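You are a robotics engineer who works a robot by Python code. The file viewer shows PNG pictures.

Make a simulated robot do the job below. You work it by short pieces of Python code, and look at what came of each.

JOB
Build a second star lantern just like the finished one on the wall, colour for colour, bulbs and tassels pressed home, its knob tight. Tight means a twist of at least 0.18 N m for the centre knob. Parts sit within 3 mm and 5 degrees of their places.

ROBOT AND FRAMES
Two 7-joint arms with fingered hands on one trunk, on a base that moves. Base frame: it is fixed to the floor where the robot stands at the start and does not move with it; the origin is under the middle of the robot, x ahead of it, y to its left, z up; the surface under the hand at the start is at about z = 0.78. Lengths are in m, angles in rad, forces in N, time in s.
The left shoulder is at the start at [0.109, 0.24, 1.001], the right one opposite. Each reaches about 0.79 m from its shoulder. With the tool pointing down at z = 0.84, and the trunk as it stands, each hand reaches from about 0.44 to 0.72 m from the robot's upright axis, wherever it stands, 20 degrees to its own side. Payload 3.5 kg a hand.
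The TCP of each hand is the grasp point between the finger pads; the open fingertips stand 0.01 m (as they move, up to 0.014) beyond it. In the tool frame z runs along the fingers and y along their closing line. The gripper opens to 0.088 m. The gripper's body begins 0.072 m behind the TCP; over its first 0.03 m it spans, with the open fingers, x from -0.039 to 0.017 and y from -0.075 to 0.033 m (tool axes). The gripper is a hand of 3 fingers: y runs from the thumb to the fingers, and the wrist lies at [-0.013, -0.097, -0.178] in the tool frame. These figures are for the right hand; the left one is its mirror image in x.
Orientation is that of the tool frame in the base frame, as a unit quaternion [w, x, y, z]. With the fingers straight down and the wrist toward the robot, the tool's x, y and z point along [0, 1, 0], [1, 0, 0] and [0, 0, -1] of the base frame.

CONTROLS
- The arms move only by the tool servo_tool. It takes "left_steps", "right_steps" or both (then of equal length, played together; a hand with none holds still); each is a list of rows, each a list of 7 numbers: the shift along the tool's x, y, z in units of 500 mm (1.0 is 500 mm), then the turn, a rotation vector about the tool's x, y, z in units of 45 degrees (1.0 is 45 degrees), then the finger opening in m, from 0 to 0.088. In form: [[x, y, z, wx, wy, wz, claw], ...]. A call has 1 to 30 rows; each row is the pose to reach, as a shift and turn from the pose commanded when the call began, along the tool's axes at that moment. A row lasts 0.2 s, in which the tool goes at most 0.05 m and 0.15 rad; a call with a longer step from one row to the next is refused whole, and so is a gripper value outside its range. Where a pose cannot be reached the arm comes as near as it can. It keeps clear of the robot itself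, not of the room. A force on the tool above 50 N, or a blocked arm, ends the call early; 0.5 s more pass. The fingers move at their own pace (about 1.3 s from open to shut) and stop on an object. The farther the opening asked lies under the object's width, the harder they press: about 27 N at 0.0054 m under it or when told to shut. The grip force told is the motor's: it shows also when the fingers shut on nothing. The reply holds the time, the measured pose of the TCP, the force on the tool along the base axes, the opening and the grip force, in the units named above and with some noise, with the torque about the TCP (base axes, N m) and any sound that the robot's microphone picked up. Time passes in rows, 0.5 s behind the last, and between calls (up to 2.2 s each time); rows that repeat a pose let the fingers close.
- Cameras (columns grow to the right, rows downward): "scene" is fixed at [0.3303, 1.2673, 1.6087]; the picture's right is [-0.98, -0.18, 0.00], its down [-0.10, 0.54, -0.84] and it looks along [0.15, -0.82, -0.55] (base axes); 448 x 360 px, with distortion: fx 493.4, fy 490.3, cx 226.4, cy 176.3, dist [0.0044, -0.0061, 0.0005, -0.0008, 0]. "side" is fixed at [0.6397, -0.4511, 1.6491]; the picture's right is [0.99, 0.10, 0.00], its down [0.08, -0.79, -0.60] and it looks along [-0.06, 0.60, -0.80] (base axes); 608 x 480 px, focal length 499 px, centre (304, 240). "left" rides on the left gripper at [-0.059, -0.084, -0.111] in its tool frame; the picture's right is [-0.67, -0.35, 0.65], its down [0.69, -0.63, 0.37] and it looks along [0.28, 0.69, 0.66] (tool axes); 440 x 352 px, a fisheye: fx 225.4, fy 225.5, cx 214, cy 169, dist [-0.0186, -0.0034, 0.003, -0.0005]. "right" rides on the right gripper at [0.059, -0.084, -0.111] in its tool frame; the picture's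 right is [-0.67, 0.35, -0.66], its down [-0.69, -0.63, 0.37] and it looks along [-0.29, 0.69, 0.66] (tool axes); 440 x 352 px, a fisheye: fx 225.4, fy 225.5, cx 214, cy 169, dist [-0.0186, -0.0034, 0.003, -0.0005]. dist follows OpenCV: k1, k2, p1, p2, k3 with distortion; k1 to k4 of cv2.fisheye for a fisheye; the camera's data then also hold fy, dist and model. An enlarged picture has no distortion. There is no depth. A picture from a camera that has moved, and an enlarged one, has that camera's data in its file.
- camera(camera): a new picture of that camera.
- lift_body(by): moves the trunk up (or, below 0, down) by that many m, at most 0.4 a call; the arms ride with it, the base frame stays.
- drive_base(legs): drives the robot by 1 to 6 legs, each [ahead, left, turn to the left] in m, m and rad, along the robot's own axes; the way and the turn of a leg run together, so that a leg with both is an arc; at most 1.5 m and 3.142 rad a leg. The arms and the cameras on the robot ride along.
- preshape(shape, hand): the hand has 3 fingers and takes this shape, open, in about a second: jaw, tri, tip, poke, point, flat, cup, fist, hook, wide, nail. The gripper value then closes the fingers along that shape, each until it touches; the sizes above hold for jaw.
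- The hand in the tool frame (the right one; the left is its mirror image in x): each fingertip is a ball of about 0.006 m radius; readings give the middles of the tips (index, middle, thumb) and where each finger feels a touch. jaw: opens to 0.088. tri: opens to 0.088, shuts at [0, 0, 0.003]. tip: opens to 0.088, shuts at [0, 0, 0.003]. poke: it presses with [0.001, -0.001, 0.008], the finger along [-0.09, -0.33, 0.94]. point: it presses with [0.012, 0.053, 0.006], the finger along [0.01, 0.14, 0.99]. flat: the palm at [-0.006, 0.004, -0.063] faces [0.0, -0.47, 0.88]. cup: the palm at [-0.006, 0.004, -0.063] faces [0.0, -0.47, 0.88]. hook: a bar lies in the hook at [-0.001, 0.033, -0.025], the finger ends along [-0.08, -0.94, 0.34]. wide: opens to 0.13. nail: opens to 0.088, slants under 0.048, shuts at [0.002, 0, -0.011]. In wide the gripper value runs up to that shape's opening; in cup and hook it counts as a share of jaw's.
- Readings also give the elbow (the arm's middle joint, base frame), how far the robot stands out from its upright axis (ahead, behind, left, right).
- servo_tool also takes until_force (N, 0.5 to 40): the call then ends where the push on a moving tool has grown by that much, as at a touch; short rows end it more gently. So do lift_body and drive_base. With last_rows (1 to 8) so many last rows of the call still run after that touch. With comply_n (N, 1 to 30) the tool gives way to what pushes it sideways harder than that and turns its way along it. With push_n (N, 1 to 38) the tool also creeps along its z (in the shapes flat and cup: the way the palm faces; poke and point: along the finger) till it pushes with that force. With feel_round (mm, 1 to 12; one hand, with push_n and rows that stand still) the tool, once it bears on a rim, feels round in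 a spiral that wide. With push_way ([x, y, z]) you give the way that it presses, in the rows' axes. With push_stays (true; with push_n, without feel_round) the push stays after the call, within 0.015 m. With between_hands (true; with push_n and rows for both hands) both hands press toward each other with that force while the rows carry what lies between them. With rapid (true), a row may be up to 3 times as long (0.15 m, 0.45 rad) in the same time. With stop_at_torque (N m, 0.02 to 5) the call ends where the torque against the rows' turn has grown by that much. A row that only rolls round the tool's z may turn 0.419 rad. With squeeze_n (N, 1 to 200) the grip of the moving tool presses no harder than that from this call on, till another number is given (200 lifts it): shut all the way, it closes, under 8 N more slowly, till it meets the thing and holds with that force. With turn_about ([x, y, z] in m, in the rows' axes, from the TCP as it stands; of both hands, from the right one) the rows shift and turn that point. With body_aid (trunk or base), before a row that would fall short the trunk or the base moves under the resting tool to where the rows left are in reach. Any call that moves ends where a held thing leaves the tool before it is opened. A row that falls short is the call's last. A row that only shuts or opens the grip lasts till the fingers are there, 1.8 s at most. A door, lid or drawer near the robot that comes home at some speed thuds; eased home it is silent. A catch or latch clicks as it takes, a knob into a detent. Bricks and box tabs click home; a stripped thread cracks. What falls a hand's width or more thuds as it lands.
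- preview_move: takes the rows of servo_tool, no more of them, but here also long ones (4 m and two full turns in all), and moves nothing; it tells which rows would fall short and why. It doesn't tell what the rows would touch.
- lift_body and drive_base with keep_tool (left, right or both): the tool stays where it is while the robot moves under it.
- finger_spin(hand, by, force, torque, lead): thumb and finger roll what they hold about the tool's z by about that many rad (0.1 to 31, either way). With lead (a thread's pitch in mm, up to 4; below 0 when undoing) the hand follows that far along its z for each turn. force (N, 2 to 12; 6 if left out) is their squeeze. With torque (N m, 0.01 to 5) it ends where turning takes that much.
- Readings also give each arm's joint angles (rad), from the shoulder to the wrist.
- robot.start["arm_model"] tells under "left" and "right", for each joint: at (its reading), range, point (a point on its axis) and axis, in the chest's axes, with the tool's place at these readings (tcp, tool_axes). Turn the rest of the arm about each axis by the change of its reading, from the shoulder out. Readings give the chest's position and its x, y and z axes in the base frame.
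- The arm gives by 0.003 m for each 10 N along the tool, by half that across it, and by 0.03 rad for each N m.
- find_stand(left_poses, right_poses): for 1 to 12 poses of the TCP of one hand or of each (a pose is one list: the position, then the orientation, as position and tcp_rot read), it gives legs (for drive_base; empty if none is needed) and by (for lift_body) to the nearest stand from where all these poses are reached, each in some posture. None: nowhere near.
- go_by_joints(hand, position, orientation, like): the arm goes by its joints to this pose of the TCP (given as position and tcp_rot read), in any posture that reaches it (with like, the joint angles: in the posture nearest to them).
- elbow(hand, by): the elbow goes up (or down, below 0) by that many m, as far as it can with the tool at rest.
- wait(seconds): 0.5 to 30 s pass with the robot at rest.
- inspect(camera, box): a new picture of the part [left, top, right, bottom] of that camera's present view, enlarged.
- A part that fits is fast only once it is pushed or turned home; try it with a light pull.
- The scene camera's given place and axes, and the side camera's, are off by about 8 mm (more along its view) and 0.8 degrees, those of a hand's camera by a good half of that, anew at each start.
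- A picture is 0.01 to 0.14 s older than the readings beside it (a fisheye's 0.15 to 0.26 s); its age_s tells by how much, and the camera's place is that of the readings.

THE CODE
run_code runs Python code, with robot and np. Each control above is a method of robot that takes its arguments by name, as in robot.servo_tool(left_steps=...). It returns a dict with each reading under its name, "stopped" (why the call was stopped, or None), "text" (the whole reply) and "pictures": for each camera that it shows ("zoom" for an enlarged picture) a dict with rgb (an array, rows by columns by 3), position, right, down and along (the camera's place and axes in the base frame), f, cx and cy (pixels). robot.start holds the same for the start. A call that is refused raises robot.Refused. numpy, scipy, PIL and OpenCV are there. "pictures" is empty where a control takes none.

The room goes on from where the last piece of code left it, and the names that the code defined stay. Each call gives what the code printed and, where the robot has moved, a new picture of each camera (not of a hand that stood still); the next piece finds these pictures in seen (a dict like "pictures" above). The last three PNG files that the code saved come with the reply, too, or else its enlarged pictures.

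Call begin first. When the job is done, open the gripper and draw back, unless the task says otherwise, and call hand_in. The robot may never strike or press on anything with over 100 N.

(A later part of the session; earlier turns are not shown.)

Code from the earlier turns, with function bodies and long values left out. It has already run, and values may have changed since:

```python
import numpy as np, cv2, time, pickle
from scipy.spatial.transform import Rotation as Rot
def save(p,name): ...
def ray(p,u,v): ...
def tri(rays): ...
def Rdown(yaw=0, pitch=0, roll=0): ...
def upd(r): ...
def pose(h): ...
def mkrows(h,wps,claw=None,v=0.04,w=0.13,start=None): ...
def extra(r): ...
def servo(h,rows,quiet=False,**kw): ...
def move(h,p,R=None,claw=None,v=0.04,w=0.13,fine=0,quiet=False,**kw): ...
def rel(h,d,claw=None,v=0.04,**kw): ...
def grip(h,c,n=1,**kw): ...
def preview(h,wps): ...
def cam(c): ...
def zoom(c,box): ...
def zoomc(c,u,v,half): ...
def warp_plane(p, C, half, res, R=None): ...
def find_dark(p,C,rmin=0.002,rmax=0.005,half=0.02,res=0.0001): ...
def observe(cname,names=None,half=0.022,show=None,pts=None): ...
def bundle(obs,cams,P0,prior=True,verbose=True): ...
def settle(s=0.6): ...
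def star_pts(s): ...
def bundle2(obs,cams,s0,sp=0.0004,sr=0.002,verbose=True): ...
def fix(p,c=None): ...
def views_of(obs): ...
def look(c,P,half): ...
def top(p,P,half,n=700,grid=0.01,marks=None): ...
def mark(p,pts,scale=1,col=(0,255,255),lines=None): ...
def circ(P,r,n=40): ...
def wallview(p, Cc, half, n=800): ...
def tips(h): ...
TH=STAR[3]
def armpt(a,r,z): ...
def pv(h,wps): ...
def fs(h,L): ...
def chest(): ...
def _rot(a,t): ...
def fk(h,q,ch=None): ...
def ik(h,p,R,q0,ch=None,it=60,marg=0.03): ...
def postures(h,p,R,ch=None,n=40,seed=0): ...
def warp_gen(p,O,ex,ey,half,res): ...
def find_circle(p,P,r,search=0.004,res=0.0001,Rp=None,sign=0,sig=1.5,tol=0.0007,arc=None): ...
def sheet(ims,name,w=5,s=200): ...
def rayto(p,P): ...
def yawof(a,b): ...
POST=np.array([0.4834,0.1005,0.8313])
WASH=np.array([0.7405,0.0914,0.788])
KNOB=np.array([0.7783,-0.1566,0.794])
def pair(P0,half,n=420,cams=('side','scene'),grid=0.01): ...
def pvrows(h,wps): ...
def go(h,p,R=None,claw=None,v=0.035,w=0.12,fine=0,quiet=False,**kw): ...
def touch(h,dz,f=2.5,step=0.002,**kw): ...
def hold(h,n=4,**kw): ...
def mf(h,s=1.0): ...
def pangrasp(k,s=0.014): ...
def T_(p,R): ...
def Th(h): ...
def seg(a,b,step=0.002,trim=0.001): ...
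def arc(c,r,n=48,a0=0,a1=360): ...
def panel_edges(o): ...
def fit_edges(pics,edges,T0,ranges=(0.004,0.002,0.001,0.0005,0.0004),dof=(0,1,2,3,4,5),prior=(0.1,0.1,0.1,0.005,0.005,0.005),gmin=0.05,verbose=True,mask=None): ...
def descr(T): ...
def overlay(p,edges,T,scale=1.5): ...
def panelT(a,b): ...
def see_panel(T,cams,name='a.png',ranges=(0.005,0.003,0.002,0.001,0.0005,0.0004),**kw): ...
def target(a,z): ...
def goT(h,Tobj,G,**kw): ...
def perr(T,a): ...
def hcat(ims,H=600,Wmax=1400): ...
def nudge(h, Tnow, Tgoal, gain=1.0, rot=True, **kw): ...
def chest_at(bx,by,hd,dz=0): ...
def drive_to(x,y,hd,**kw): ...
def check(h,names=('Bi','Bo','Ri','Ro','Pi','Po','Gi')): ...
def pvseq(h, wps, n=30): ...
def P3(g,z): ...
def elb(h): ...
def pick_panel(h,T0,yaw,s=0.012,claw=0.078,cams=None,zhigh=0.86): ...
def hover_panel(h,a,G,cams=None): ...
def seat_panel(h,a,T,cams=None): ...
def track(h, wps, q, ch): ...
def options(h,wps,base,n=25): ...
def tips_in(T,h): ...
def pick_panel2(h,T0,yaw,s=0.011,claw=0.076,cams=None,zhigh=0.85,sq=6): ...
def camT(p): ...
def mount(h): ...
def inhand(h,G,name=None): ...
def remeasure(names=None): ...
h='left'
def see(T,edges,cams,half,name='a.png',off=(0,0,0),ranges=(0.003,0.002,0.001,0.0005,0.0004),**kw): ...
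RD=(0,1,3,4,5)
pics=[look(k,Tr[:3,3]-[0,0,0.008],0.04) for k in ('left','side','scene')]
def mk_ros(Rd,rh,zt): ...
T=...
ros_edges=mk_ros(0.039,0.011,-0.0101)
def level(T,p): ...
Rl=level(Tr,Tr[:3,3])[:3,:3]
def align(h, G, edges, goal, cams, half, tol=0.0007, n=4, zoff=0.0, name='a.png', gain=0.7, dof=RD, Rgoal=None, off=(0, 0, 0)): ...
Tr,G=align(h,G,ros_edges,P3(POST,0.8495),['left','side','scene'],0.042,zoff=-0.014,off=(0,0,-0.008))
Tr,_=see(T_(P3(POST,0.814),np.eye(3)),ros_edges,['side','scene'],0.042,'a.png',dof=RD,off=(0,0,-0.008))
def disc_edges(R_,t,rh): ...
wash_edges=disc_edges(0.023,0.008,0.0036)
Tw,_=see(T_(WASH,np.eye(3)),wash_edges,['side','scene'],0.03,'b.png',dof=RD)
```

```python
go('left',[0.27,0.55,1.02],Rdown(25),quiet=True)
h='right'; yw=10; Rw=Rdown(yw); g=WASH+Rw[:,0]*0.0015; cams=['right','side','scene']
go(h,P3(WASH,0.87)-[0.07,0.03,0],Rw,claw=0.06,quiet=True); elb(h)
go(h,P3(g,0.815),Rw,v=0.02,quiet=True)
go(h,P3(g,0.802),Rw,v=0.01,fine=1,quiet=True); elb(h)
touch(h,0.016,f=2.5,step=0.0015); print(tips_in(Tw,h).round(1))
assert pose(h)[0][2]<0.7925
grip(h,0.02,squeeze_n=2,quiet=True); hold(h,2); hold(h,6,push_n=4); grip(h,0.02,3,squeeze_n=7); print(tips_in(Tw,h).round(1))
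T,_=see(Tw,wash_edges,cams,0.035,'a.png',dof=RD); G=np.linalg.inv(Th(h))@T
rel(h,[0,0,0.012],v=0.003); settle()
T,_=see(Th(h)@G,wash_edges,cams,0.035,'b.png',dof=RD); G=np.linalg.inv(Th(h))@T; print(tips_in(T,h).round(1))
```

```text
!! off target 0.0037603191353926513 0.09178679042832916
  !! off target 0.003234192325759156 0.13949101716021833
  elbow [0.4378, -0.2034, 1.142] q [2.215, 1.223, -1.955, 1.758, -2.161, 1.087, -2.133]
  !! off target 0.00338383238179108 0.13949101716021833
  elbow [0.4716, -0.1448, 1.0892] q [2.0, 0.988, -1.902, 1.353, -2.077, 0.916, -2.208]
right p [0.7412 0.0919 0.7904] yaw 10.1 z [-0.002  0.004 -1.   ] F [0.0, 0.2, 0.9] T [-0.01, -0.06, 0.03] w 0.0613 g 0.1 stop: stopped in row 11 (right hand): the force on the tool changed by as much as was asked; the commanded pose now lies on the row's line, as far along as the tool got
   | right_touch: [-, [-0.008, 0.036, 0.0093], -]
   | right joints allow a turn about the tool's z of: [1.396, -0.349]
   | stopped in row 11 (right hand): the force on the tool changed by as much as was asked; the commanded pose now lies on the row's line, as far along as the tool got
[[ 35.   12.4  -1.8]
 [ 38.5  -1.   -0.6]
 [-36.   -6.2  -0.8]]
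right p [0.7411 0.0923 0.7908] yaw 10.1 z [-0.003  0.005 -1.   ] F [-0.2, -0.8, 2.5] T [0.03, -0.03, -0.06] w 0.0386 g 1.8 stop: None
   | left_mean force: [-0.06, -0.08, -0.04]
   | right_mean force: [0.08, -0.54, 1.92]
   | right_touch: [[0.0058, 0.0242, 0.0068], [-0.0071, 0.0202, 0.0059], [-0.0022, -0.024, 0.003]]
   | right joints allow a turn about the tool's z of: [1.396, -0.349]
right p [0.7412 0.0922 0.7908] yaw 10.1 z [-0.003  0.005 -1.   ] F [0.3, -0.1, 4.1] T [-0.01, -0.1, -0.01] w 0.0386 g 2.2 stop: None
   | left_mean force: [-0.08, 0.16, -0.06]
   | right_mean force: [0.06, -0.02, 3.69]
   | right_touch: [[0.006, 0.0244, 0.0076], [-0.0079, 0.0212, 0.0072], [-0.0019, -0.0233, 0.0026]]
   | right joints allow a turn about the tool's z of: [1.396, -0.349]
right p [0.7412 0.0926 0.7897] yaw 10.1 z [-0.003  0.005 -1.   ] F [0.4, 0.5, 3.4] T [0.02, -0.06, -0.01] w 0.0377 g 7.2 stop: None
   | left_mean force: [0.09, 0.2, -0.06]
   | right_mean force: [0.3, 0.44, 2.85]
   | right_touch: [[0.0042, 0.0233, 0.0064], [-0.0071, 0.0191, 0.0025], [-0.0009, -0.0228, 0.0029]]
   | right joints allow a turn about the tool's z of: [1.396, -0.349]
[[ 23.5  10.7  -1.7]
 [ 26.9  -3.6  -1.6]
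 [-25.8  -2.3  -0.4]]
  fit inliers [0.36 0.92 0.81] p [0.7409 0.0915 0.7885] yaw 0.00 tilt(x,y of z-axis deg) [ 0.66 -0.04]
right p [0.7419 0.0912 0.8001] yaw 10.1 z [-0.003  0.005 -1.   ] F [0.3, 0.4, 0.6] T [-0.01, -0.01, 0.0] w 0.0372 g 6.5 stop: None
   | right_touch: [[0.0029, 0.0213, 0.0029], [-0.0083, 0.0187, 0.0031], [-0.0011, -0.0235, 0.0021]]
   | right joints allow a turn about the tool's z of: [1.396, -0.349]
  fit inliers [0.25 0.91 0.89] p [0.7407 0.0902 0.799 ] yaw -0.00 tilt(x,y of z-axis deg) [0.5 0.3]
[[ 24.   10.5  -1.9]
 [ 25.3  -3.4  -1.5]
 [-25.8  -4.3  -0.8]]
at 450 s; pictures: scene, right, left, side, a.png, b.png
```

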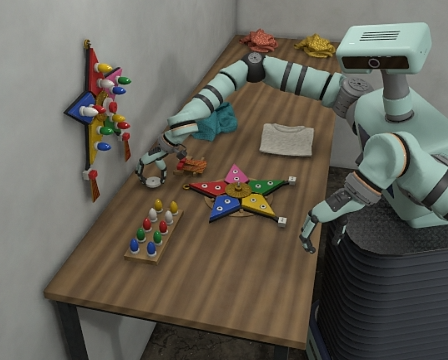

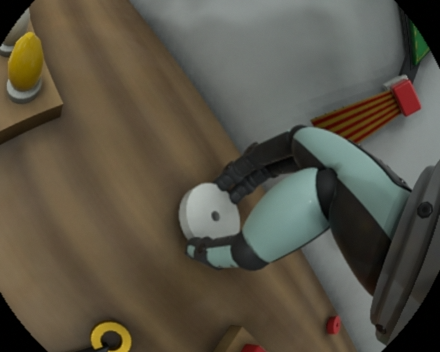

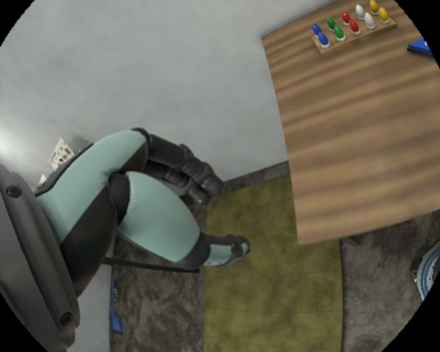

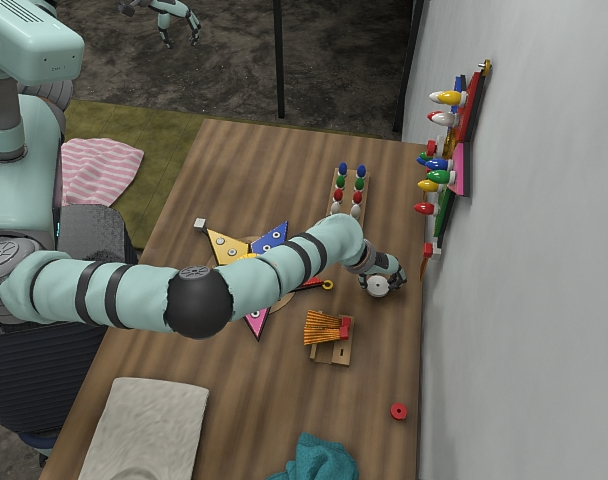

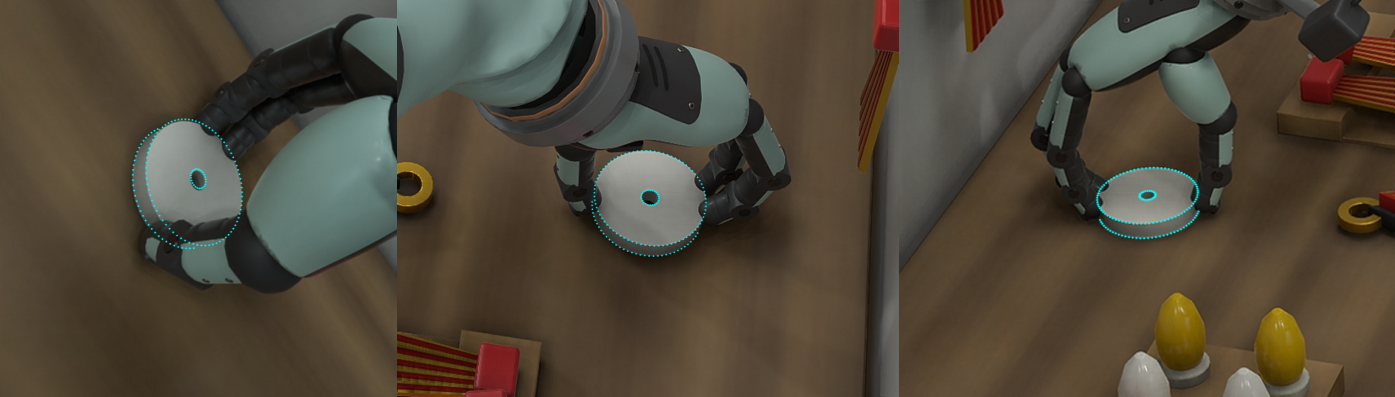

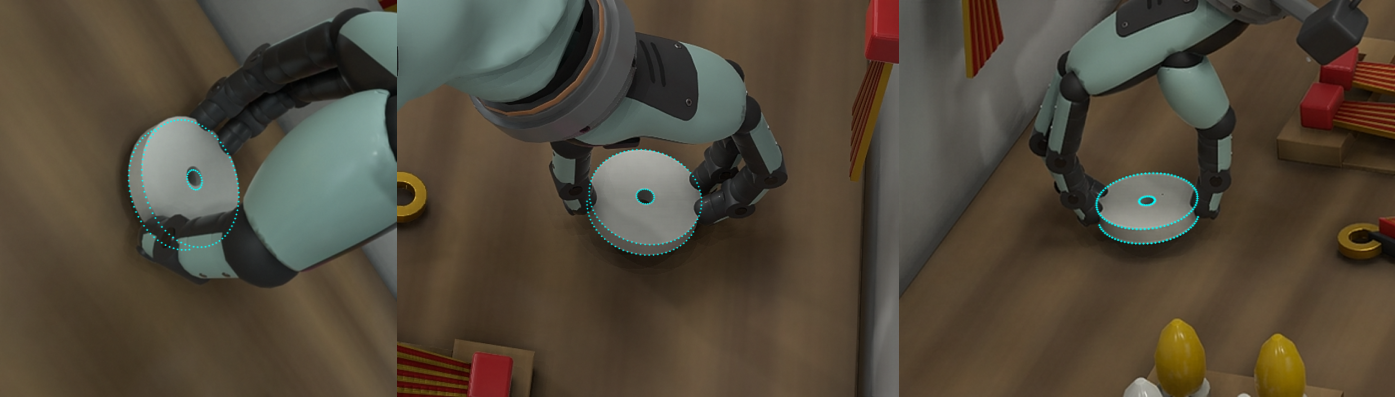

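```python
Rl=level(T,T[:3,3])[:3,:3]
goT(h,T_([0.70,0.09,0.818],Rl),G,v=0.008,quiet=True)
goT(h,T_([0.58,0.09,0.825],Rl),G,v=0.012,quiet=True)
goT(h,T_([0.535,0.098,0.847],Rl),G,v=0.01,quiet=True)
goT(h,T_(P3(POST,0.847),Rl),G,v=0.01); settle(); elb(h)
T,G=align(h,G,wash_edges,P3(POST,0.843),cams,0.035,zoff=-0.008)
```

```text
right p [0.4845 0.1015 0.8476] yaw 10.1 z [ 0.005  0.012 -1.   ] F [-0.3, -0.4, -0.4] T [0.01, 0.02, -0.01] w 0.0369 g 7.2 stop: None
   | right_touch: [[0.0031, 0.0206, 0.0032], [-0.0076, 0.0191, 0.0026], [-0.0013, -0.023, 0.0035]]
   | right joints allow a turn about the tool's z of: [5.411, -1.047]
  elbow [0.4358, -0.1812, 1.1628] q [2.309, 1.154, -1.943, 2.393, -2.52, 1.464, -1.562]
  fit inliers [0.21 0.87 0.81] p [0.4844 0.0998 0.8459] yaw -0.00 tilt(x,y of z-axis deg) [-0.65 -0.01]
   err mm [ 1.08 -1.1   2.86] tilt 0.7
  fit inliers [0.3  0.85 0.82] p [0.484  0.1006 0.8446] yaw -0.00 tilt(x,y of z-axis deg) [0.45 0.03]
   err mm [ 0.54 -0.34  1.65] tilt 0.5
at 459 s; pictures: scene, right, side, a.png
```

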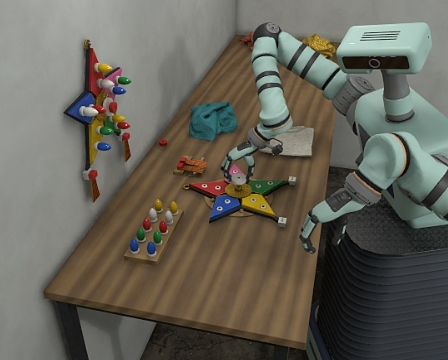

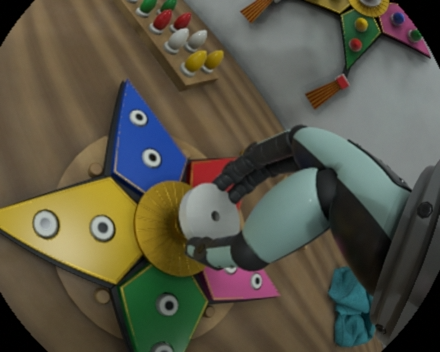

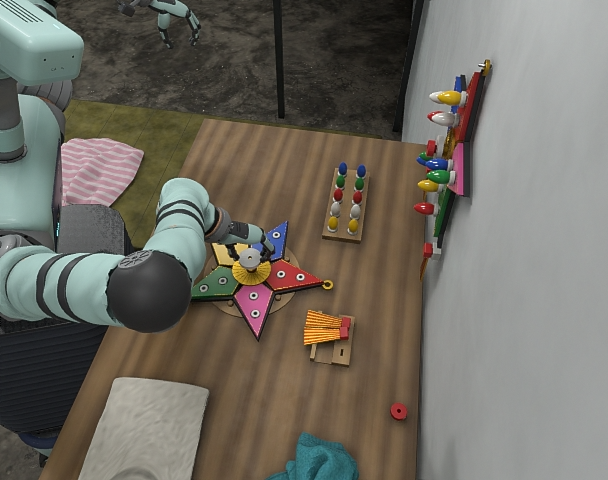

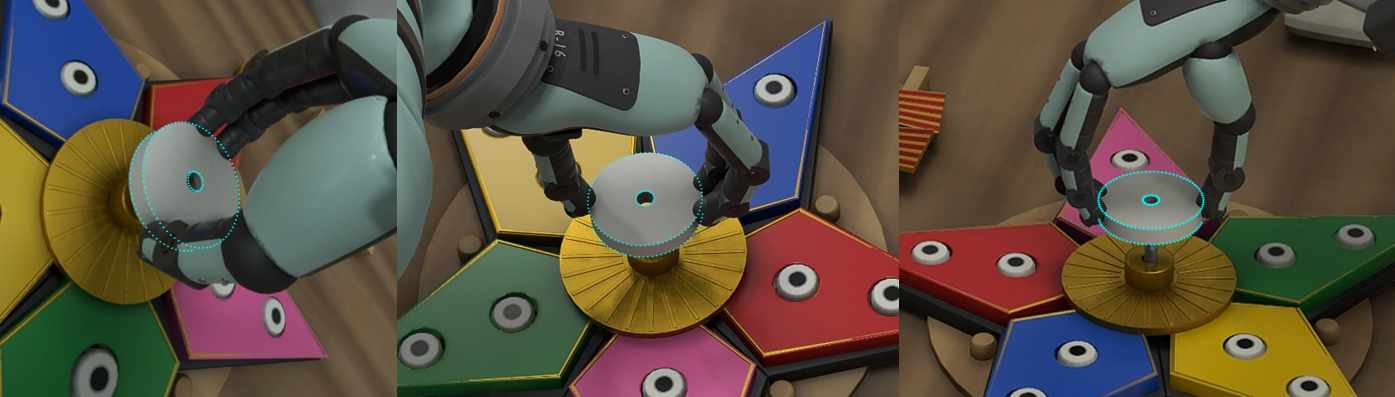

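```python
p,R=pose(h)
servo(h,mkrows(h,[(p+[-0.0003,0.0002,-0.0015],R),(p+[-0.0003,0.0002,-0.025],R)],v=0.0015),until_force=2.5); settle()
T,_=see(Th(h)@G,wash_edges,cams,0.035,'a.png',dof=RD); print((T[:3,3]-POST)*1000)
if T[2,3]<0.8255:
    grip(h,0.058); rel(h,[0,0,0.03],v=0.008,quiet=True); rel(h,[0,0,0.04],v=0.02,quiet=True)
    go(h,[0.62,-0.12,0.90],Rdown(10),quiet=True); settle()
    T,_=see(T_(P3(POST,0.822),np.eye(3)),wash_edges,['side','scene'],0.035,'b.png',dof=RD); print((T[:3,3]-POST)*1000)
```

```text
right p [0.4835 0.1032 0.8225] yaw 10.1 z [ 0.005  0.012 -1.   ] F [-0.2, 0.5, 0.9] T [0.03, 0.0, -0.01] w 0.0371 g 7.1 stop: stopped in row 18 (right hand): the force on the tool changed by as much as was asked; the commanded pose now lies on the row's line, as far along as the tool got
   | right_touch: [[0.0039, 0.02, 0.0037], [-0.0088, 0.0199, 0.0036], [-0.0005, -0.0231, 0.003]]
   | right joints allow a turn about the tool's z of: [5.411, -1.047]
   | stopped in row 18 (right hand): the force on the tool changed by as much as was asked; the commanded pose now lies on the row's line, as far along as the tool got
  fit inliers [0.21 0.86 0.81] p [0.4831 0.1014 0.822 ] yaw -0.00 tilt(x,y of z-axis deg) [-0.09 -0.04]
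[-0.2505  0.5231 -9.299 ]
right p [0.4834 0.1031 0.822 ] yaw 10.1 z [ 0.005  0.012 -1.   ] F [-0.2, -0.3, -0.4] T [-0.03, 0.01, 0.0] w 0.058 g 0.0 stop: None
   | left_mean force: [-0.11, -0.23, 0.14]
   | right_mean force: [0.14, -0.02, 0.83]
   | right joints allow a turn about the tool's z of: [5.411, -1.047]
  !! off target 0.003192177939902514 0.34443632618551834
  fit inliers [0.96 0.99] p [0.4833 0.1012 0.822 ] yaw 0.00 tilt(x,y of z-axis deg) [ 0.13 -0.17]
[-0.0559  0.2886 -9.3023]
at 470 s; pictures: scene, right, side, a.png, b.png
```

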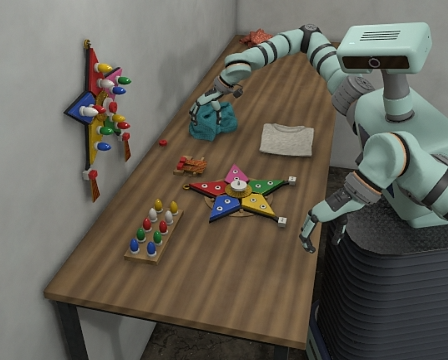

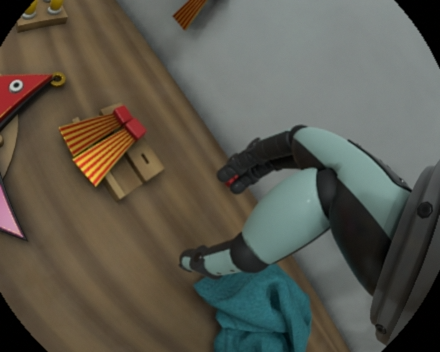

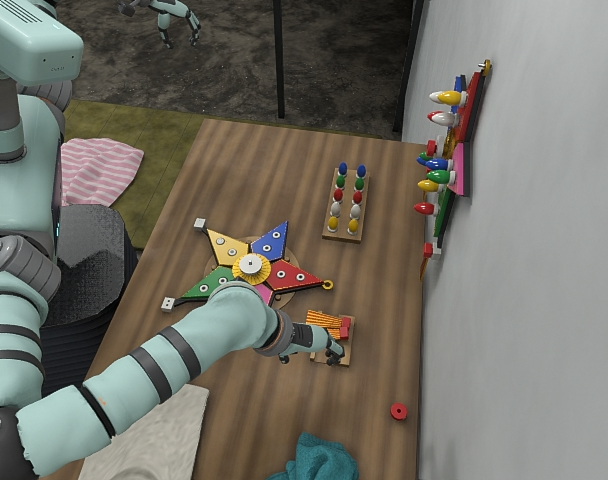

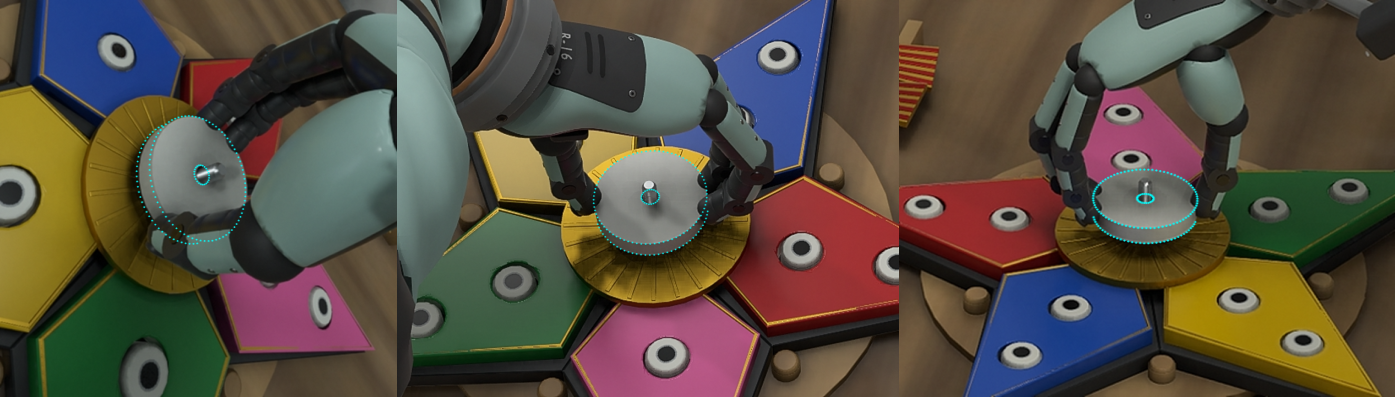

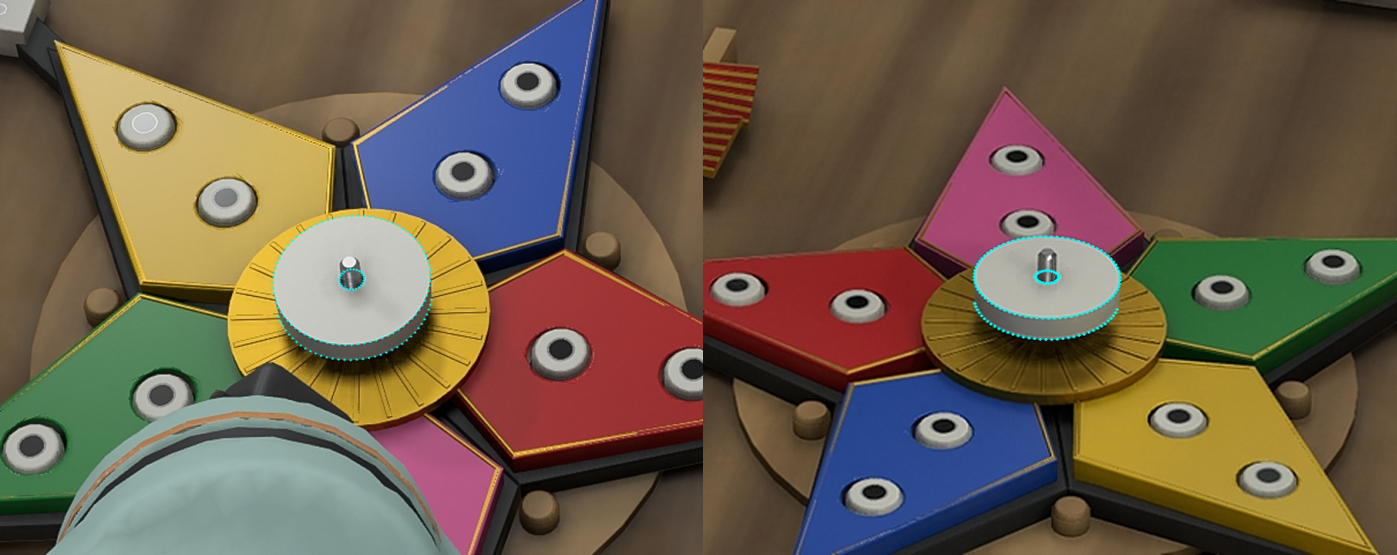

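```python
za=look('side',[0.845,0.2,1.235],0.02); zb=look('scene',[0.845,0.2,1.235],0.02)
save(np.hstack([za['rgb'],np.vstack([zb['rgb'],np.zeros((480-zb['rgb'].shape[0],448,3),np.uint8)])]),'a.png')
zk=look('side',KNOB,0.06); save(top(zk,[0.79,-0.157,0.78],0.06,n=600)[0],'b.png')
```

```text
at 470 s; pictures: a.png, b.png
```

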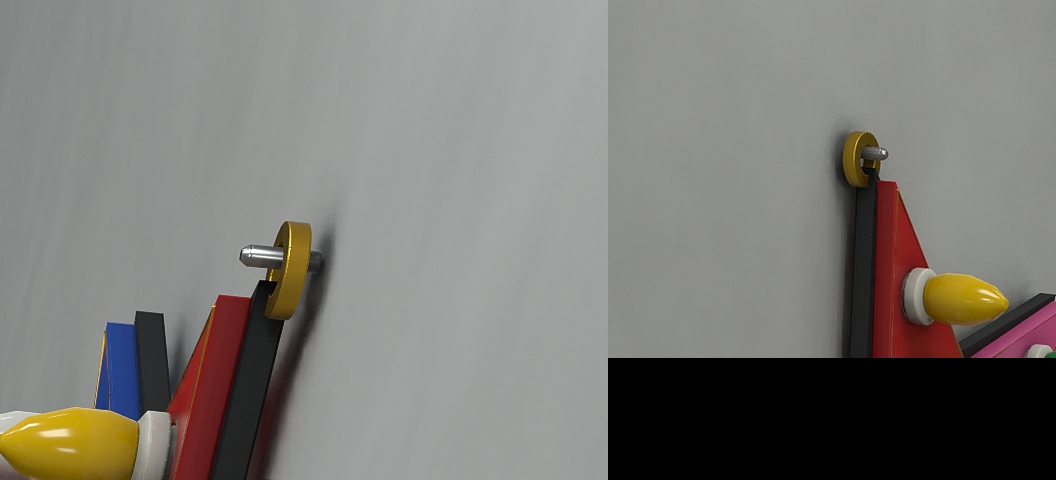

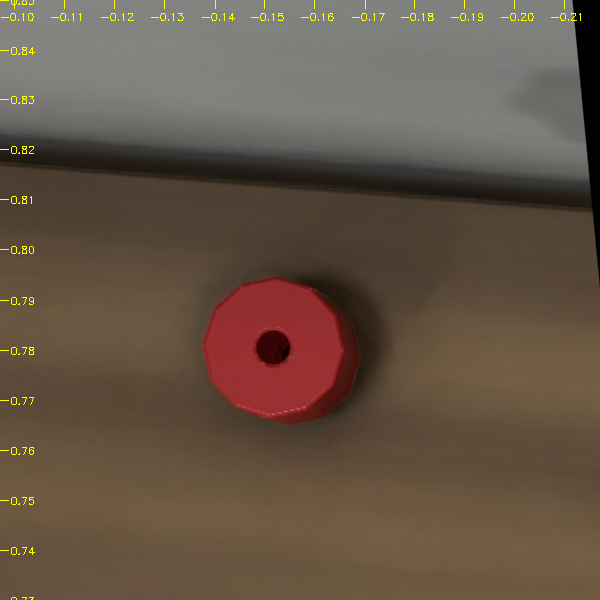

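```python
Q,e=tri([ray(za,241,255),ray(zb,886-608,154.5)]); print(Q,e)
nw=np.array([np.cos(np.radians(TH)),np.sin(np.radians(TH)),0])
print('nail foot',tri([ray(za,321,262),(Q,nw)]))
WALL=tri([ray(za,321,262),(Q,nw)])[0]@nw; print('wall',WALL,'knob gap',WALL-KNOB@nw)
pts={'knuckle idx':[0.02,0.047,-0.03],'knuckle mid':[-0.024,0.047,-0.03],'body':[0.017,0.033,-0.09],'body2':[-0.039,0.033,-0.09],'cam':[0.08,-0.075,-0.12],'cam2':[0.075,-0.105,-0.12]}
for yw in(-30,-45,-55,-65,-75):
    for pit in(0,):
        R=Rdown(yw,pit); print(yw,{k:round(float(WALL-(KNOB+R@np.array(v))@nw),3) for k,v in pts.items()}, pvseq('right',[([0.72,-0.15,0.86],R),(P3(KNOB,0.83),R),(P3(KNOB,0.79),R)]))
```

```text
[0.8272 0.1838 1.2405] [0.00032544824398510674, 0.0003254482439851323]
nail foot (array([0.8453, 0.1823, 1.2406]), [2.5781332487986002e-05, 2.578133248790308e-05])
wall 0.8281394044979923 knob gap 0.03985752325914038
-30 {'knuckle idx': -0.011, 'knuckle mid': 0.008, 'body': 0.003, 'body2': 0.027, 'cam': 0.073, 'cam2': 0.102} (6 rows) every row is in reach
-45 {'knuckle idx': -0.009, 'knuckle mid': 0.02, 'body': 0.004, 'body2': 0.04, 'cam': 0.045, 'cam2': 0.071} (7 rows) every row is in reach
-55 {'knuckle idx': -0.005, 'knuckle mid': 0.028, 'body': 0.006, 'body2': 0.049, 'cam': 0.026, 'cam2': 0.049} (7 rows) every row is in reach
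-65 {'knuckle idx': -0.001, 'knuckle mid': 0.038, 'body': 0.009, 'body2': 0.058, 'cam': 0.007, 'cam2': 0.026} (8 rows) every row is in reach
-75 {'knuckle idx': 0.005, 'knuckle mid': 0.047, 'body': 0.013, 'body2': 0.066, 'cam': -0.01, 'cam2': 0.004} (8 rows) every row is in reach
at 470 s; pictures: scene, side
```

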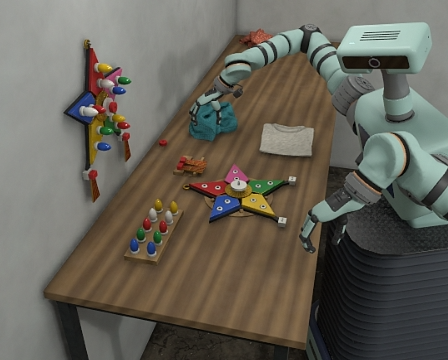

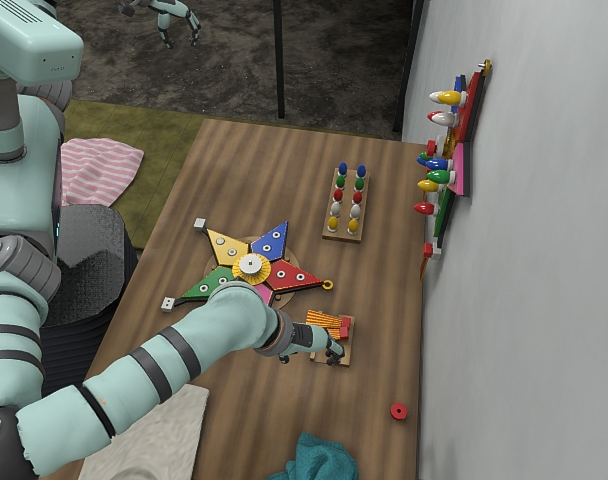

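```python
ty=np.array([-nw[1],nw[0],0])
Rk=Rot.from_rotvec(-np.radians(18)*ty).as_matrix()@Rdown(-80); print(Rk[:,2])
print({k:round(float(WALL-(KNOB+Rk@np.array(v))@nw),3) for k,v in pts.items()})
def knob_edges(o):
    a=np.degrees(np.arctan2(o[1],o[0]))
    return np.vstack([arc([0,0,0],0.0033,24),arc([0,0,-0.0003],0.0136,40,a+90,a+270),arc([0,0,-0.0097],0.0136,30,a-80,a+80)])
Tk,_=see(T_(KNOB,np.eye(3)),knob_edges,['side','scene'],0.025,'b.png',dof=RD)
gk=np.array([KNOB[0],KNOB[1],0.7898])-Rk@np.array([-0.0015,0,0.003])
go(h,gk+[-0.06,0,0.06],Rk,claw=0.04,quiet=True); elb(h)
go(h,gk+[-0.006,0,0.018],Rk,v=0.012,fine=1); settle()
print(tips_in(Tk,h).round(1))
save(hcat([mark(look(c,KNOB+[0,0,0.02],0.07),list(tips(h))) for c in ('side','scene','right')]),'a.png')
```

```text
[ 0.308  -0.0246 -0.9511]
{'knuckle idx': 0.019, 'knuckle mid': 0.06, 'body': 0.044, 'body2': 0.096, 'cam': 0.021, 'cam2': 0.033}
  fit inliers [0.84 0.89] p [ 0.7782 -0.1566  0.7941] yaw 0.00 tilt(x,y of z-axis deg) [ 0.   -1.57]
  elbow [0.4328, -0.2376, 1.1218] q [2.108, 1.316, -2.044, 1.552, -2.47, 1.777, -1.18]
right p [ 0.773  -0.1565  0.8115] yaw -80.8 z [ 0.308 -0.027 -0.951] F [0.7, -0.5, 0.6] T [-0.01, 0.0, 0.0] w 0.0399 g 0.0 stop: None
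   | right joints allow a turn about the tool's z of: [0.873, -1.92]
[[  4.4 -23.9  18.1]
 [ -8.2 -26.4  14.9]
 [ -9.   27.5  13.5]]
at 477 s; pictures: scene, right, side, b.png, a.png
```

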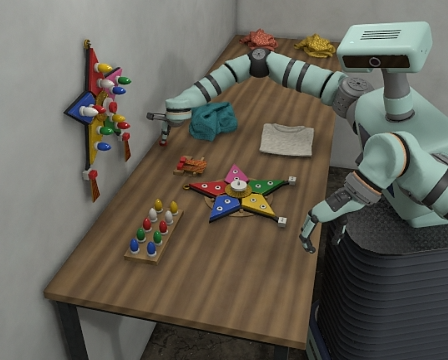

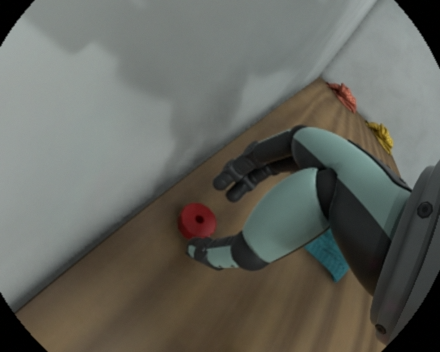

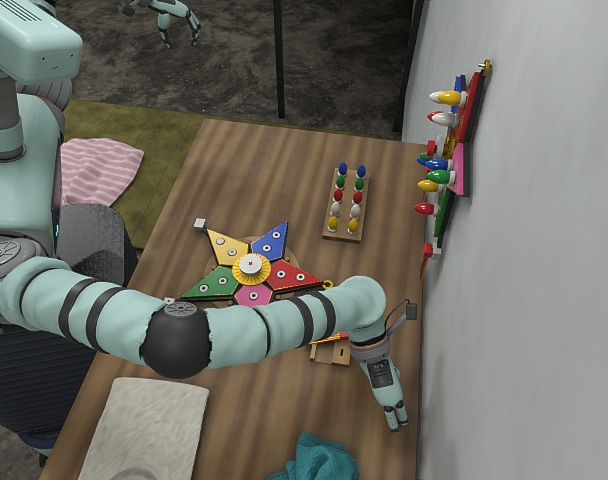

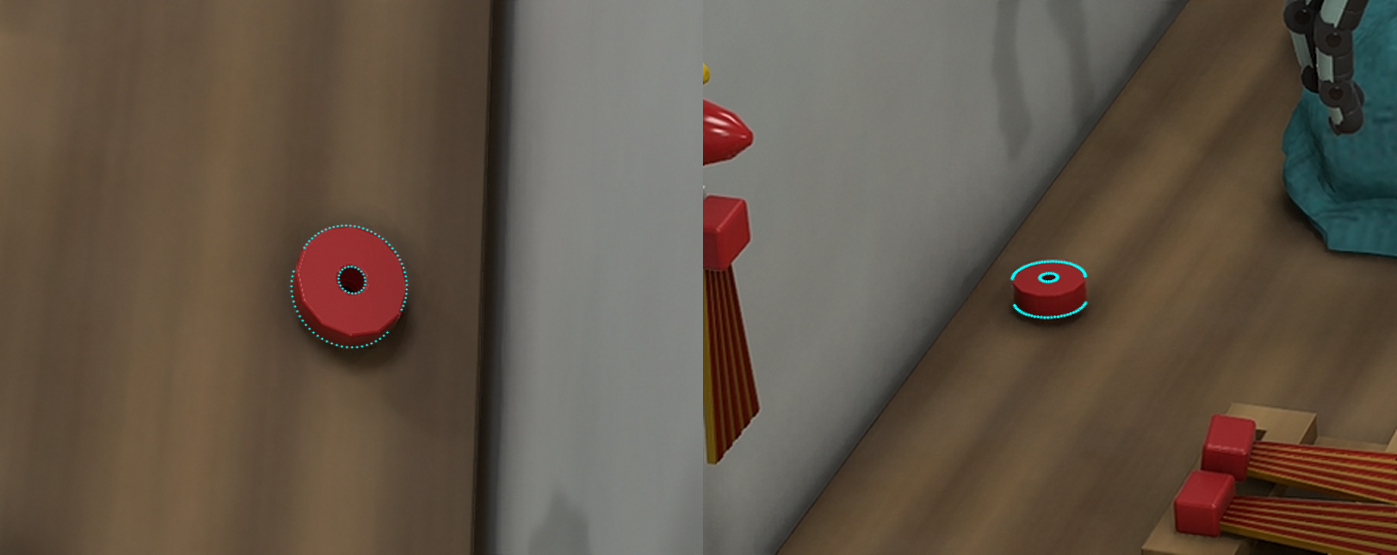

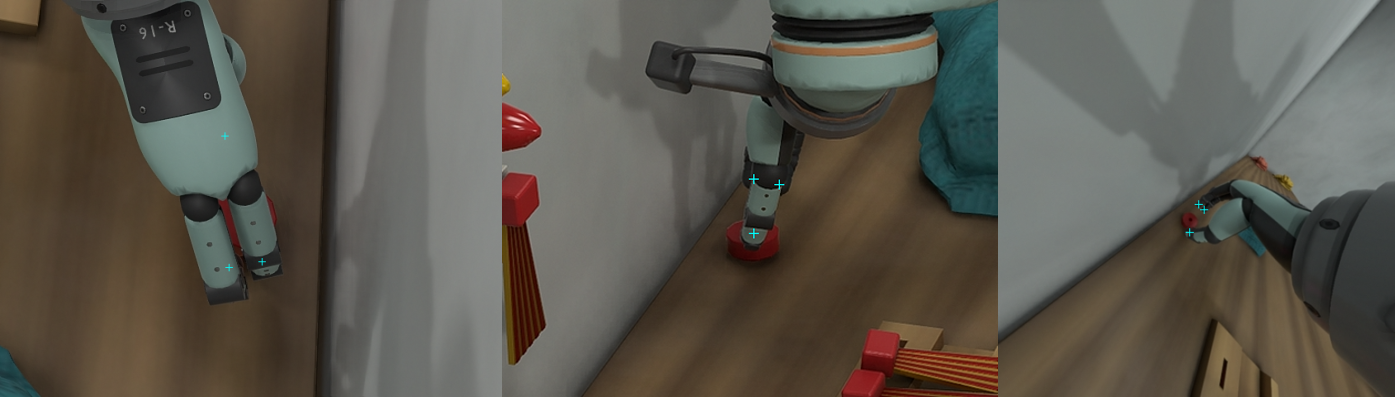

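```python
servo(h,mkrows(h,[(gk+[0,-0.0005,0.008],Rk),(gk+[0,-0.0005,0.0003],Rk)],v=0.002),until_force=2.5); print(tips_in(Tk,h).round(1))
grip(h,0.0,squeeze_n=6); hold(h,3); print(tips_in(Tk,h).round(1))
G=np.linalg.inv(Th(h))@Tk
rel(h,[-0.005,0,0.012],v=0.003); settle()
T,_=see(Th(h)@G,knob_edges,['right','scene'],0.025,'a.png',dof=RD); G=np.linalg.inv(Th(h))@T; print(tips_in(T,h).round(1))
```

```text
right p [ 0.779  -0.1567  0.7947] yaw -80.1 z [ 0.305 -0.015 -0.952] F [0.4, -0.4, -0.6] T [0.04, 0.01, -0.01] w 0.0399 g 0.0 stop: None
   | right joints allow a turn about the tool's z of: [0.698, -2.967]
[[ 10.5 -25.    0.7]
 [ -2.1 -27.6  -2.4]
 [ -3.6  26.3  -3.5]]
right p [ 0.7789 -0.1567  0.7952] yaw -80.2 z [ 0.305 -0.016 -0.952] F [0.1, 0.8, 1.6] T [0.0, -0.02, 0.0] w 0.018 g 4.5 stop: None
   | left_mean force: [-0.15, 0.08, -0.08]
   | right_mean force: [0.12, -0.24, 0.18]
   | right_touch: [[0.0054, 0.0082, 0.0038], -, [0.0011, -0.0162, 0.0042]]
   | right joints allow a turn about the tool's z of: [0.698, -2.967]
right p [ 0.7789 -0.1567  0.7951] yaw -80.2 z [ 0.305 -0.016 -0.952] F [-0.2, 0.1, 0.5] T [0.03, -0.01, -0.01] w 0.0185 g 5.5 stop: None
   | left_mean force: [-0.09, -0.13, 0.18]
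   | right_mean force: [0.24, -0.01, 1.2]
   | right_touch: [[0.0041, 0.0091, 0.0038], [-0.0067, 0.0098, 0.0043], [0.0003, -0.0162, 0.0025]]
   | right joints allow a turn about the tool's z of: [0.698, -2.967]
[[  8.9 -13.1   0.6]
 [ -4.3 -16.   -2.8]
 [ -2.3  19.4  -3.7]]
right p [ 0.773  -0.1531  0.8076] yaw -80.2 z [ 0.305 -0.016 -0.952] F [0.1, 0.1, -0.8] T [-0.01, -0.03, -0.04] w 0.0185 g 5.9 stop: None
   | right_touch: [[0.005, 0.009, 0.0033], [-0.0058, 0.0102, 0.0039], [0.0007, -0.0155, 0.0032]]
   | right joints allow a turn about the tool's z of: [0.873, -3.142]
  fit inliers [0.82 0.41] p [ 0.7729 -0.1539  0.8045] yaw -0.08 tilt(x,y of z-axis deg) [1.8  3.21]
[[  9.4 -11.2   1.6]
 [ -4.7 -14.9  -2.5]
 [ -2.3  21.5  -1.1]]
at 483 s; pictures: scene, right, side, a.png
```

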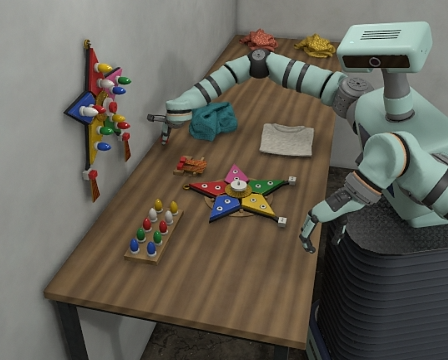

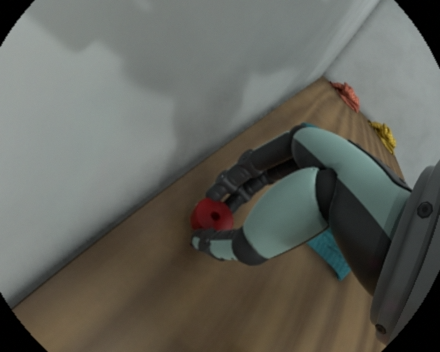

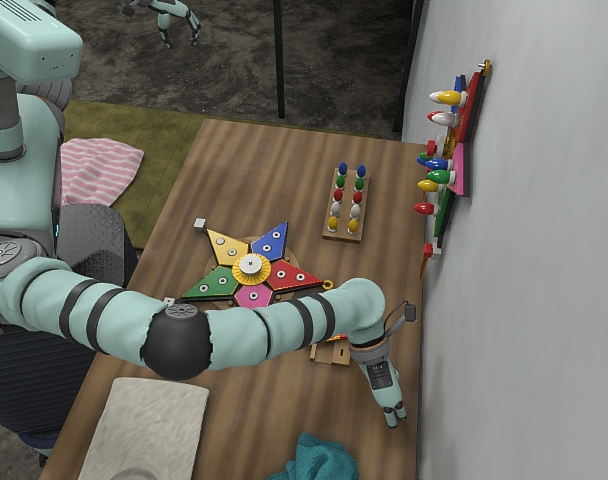

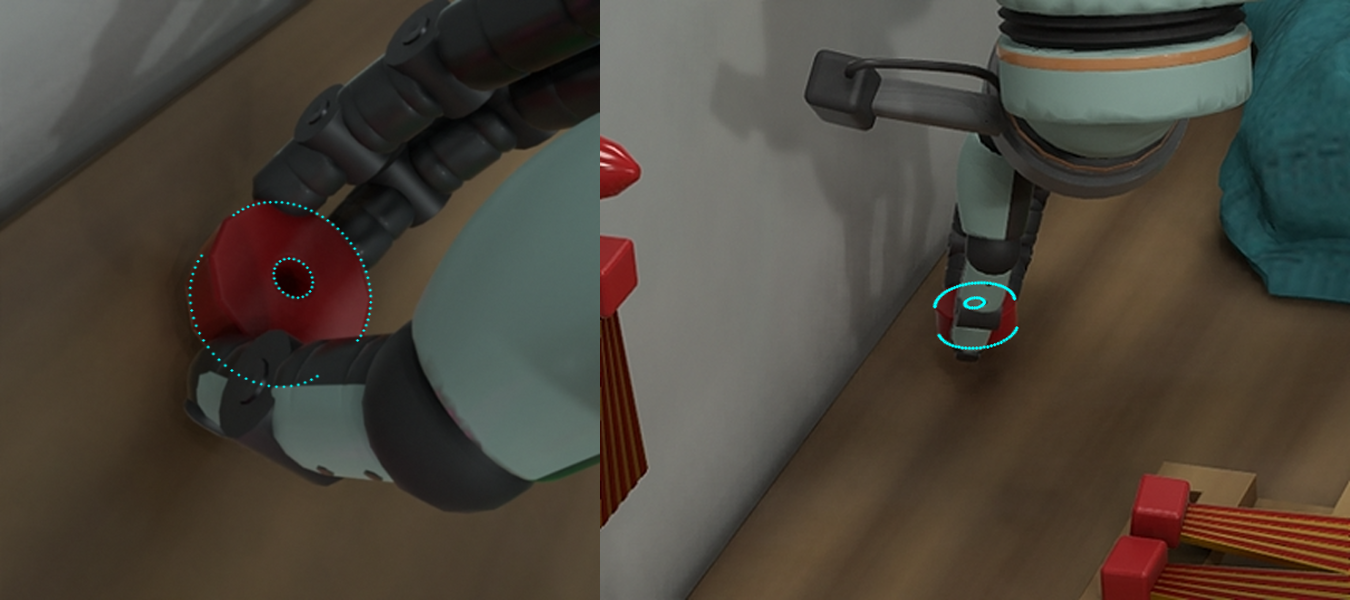

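```python
p,R=pose(h)
go(h,[0.59,-0.14,p[2]],R,v=0.012); elb(h)
touch(h,0.015,f=2,step=0.0015)
Tk=Th(h)@G
grip(h,0.04); rel(h,[-0.006,0,0.02],v=0.006,quiet=True); rel(h,[-0.01,0,0.04],v=0.02,quiet=True)
go(h,[0.54,-0.17,0.87],Rdown(10),quiet=True); settle()
Tk=T_(P3(Tk[:3,3],0.794),np.eye(3))
Tk,_=see(Tk,knob_edges,['right','side','scene'],0.025,'a.png',dof=(3,4,5),ranges=(0.005,0.003,0.002,0.001,0.0005,0.0004))
```

```text
right p [ 0.5896 -0.1417  0.8057] yaw -80.1 z [ 0.309 -0.015 -0.951] F [0.0, -0.3, -0.1] T [0.03, 0.01, -0.02] w 0.0194 g 5.7 stop: None
   | right_touch: [[0.005, 0.0085, 0.0035], [-0.0061, 0.0087, 0.0026], [0.0016, -0.0159, 0.0026]]
   | right joints allow a turn about the tool's z of: [3.665, -0.524]
  elbow [0.4114, -0.2707, 1.1166] q [2.107, 1.459, -2.108, 2.124, -2.655, 1.944, -0.838]
right p [ 0.5909 -0.143   0.7932] yaw -80.2 z [ 0.307 -0.016 -0.952] F [0.5, -0.3, 0.4] T [0.0, -0.03, 0.02] w 0.02 g 6.0 stop: stopped in row 10 (right hand): the force on the tool changed by as much as was asked; the commanded pose now lies on the row's line, as far along as the tool got
   | right_touch: [[0.0046, 0.0089, 0.0033], [-0.006, 0.0092, 0.0028], [0.0024, -0.0163, 0.0026]]
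   | right joints allow a turn about the tool's z of: [3.665, -0.524]
   | stopped in row 10 (right hand): the force on the tool changed by as much as was asked; the commanded pose now lies on the row's line, as far along as the tool got
right p [ 0.591  -0.1431  0.793 ] yaw -80.2 z [ 0.307 -0.016 -0.952] F [0.6, 0.3, 0.0] T [-0.01, -0.01, -0.01] w 0.04 g 0.2 stop: None
   | left_mean force: [0.12, 0.0, 0.25]
   | right_mean force: [-0.08, -0.01, 0.45]
   | right joints allow a turn about the tool's z of: [3.665, -0.524]
  fit inliers [0.57 0.67 0.9 ] p [ 0.5898 -0.1393  0.794 ] yaw 0.00 tilt(x,y of z-axis deg) [0. 0.]
at 497 s; pictures: scene, right, side, a.png
```

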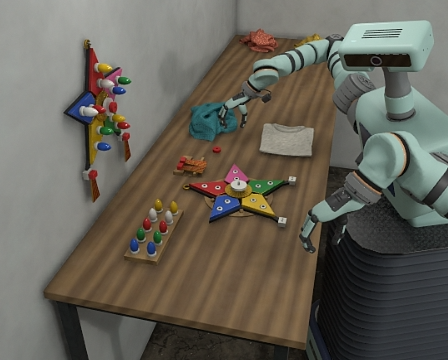

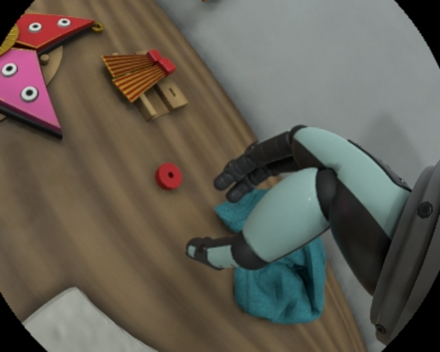

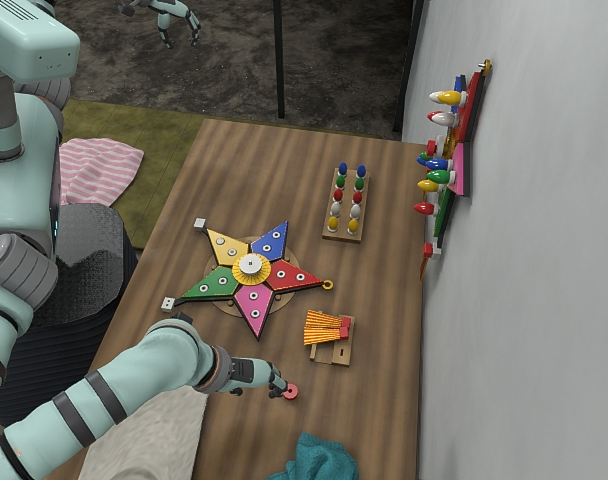

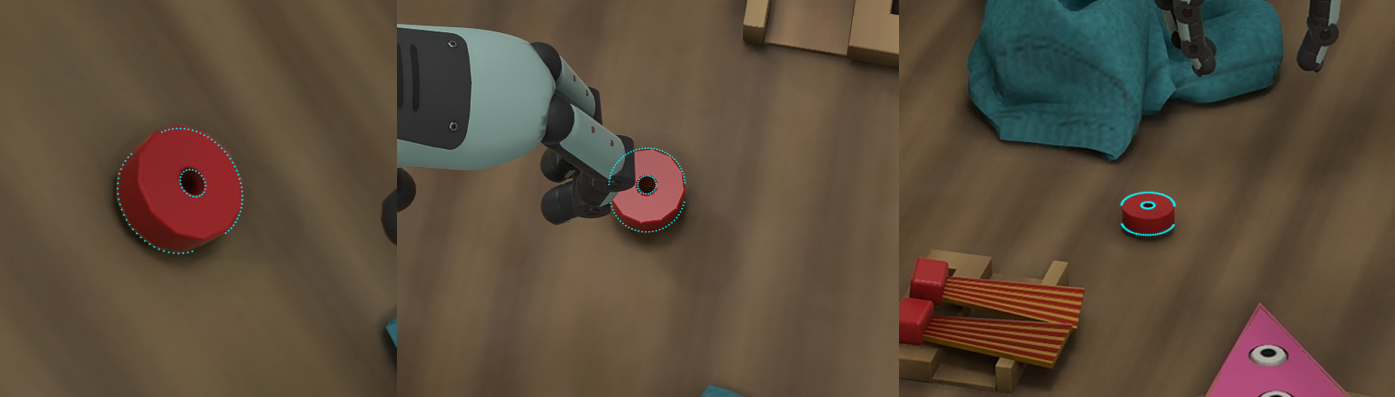

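```python
Rk=Rdown(20); gk=P3(Tk[:3,3],0.7922)-Rk@np.array([-0.0012,-0.0015,0])
go(h,gk+[0,0,0.03],Rk,claw=0.042,quiet=True)
go(h,gk+[0,0,0.01],Rk,v=0.01,fine=1,quiet=True)
servo(h,mkrows(h,[(gk,Rk)],v=0.002),until_force=2.5); print(tips_in(Tk,h).round(1))
grip(h,0.0,squeeze_n=8); hold(h,3); print(tips_in(Tk,h).round(1))
G=np.linalg.inv(Th(h))@Tk
rel(h,[0,0,0.012],v=0.003); settle()
T,_=see(Th(h)@G,knob_edges,cams,0.025,'a.png',dof=RD); G=np.linalg.inv(Th(h))@T; print(tips_in(T,h).round(1))
```

```text
right p [ 0.5902 -0.1384  0.7918] yaw 19.8 z [ 0.    -0.003 -1.   ] F [0.8, 0.2, -0.2] T [-0.01, -0.01, 0.01] w 0.0417 g 0.1 stop: None
   | right joints allow a turn about the tool's z of: [5.76, -0.175]
[[ 23.9  14.6  -5.5]
 [ 28.7   1.9  -5.1]
 [-26.2  -8.7  -4.4]]
right p [ 0.5903 -0.1384  0.7917] yaw 19.8 z [ 0.    -0.003 -1.   ] F [0.2, -0.1, 0.2] T [-0.02, 0.04, -0.01] w 0.0229 g 4.8 stop: None
   | left_mean force: [-0.09, 0.04, -0.2]
   | right_mean force: [0.17, 0.25, -0.01]
   | right_touch: [[0.0045, 0.0115, 0.0024], [-0.006, 0.0107, 0.0025], [0.0004, -0.0144, 0.002]]
   | right joints allow a turn about the tool's z of: [5.76, -0.175]
right p [ 0.5902 -0.1384  0.7917] yaw 19.8 z [ 0.    -0.003 -1.   ] F [-0.2, -0.4, 0.3] T [-0.01, 0.02, 0.04] w 0.0216 g 7.0 stop: None
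   | left_mean force: [-0.14, -0.02, 0.12]
   | right_mean force: [-0.01, -0.07, 0.43]
   | right_touch: [[0.0046, 0.0117, 0.0022], [-0.0062, 0.0124, 0.0023], [0.0003, -0.0139, 0.002]]
   | right joints allow a turn about the tool's z of: [5.76, -0.175]
[[ 13.8  11.6  -5.5]
 [ 17.3  -2.   -5. ]
 [-16.5  -5.4  -4.4]]
right p [ 0.5907 -0.1385  0.8051] yaw 19.8 z [ 0.002 -0.001 -1.   ] F [-0.6, 0.1, 0.3] T [0.02, 0.02, 0.02] w 0.019 g 7.9 stop: None
   | right_touch: [[0.0047, 0.0119, 0.0042], [-0.0052, 0.0127, 0.0028], [0.001, -0.014, 0.002]]
   | right joints allow a turn about the tool's z of: [5.76, -0.175]
  fit inliers [0.21 0.76 0.59] p [ 0.5906 -0.1376  0.8061] yaw 0.12 tilt(x,y of z-axis deg) [-2.83  4.7 ]
[[ 13.5   9.4  -5. ]
 [ 16.7  -3.6  -5.1]
 [-17.6  -7.9  -4. ]]
at 505 s; pictures: scene, right, side, a.png
```

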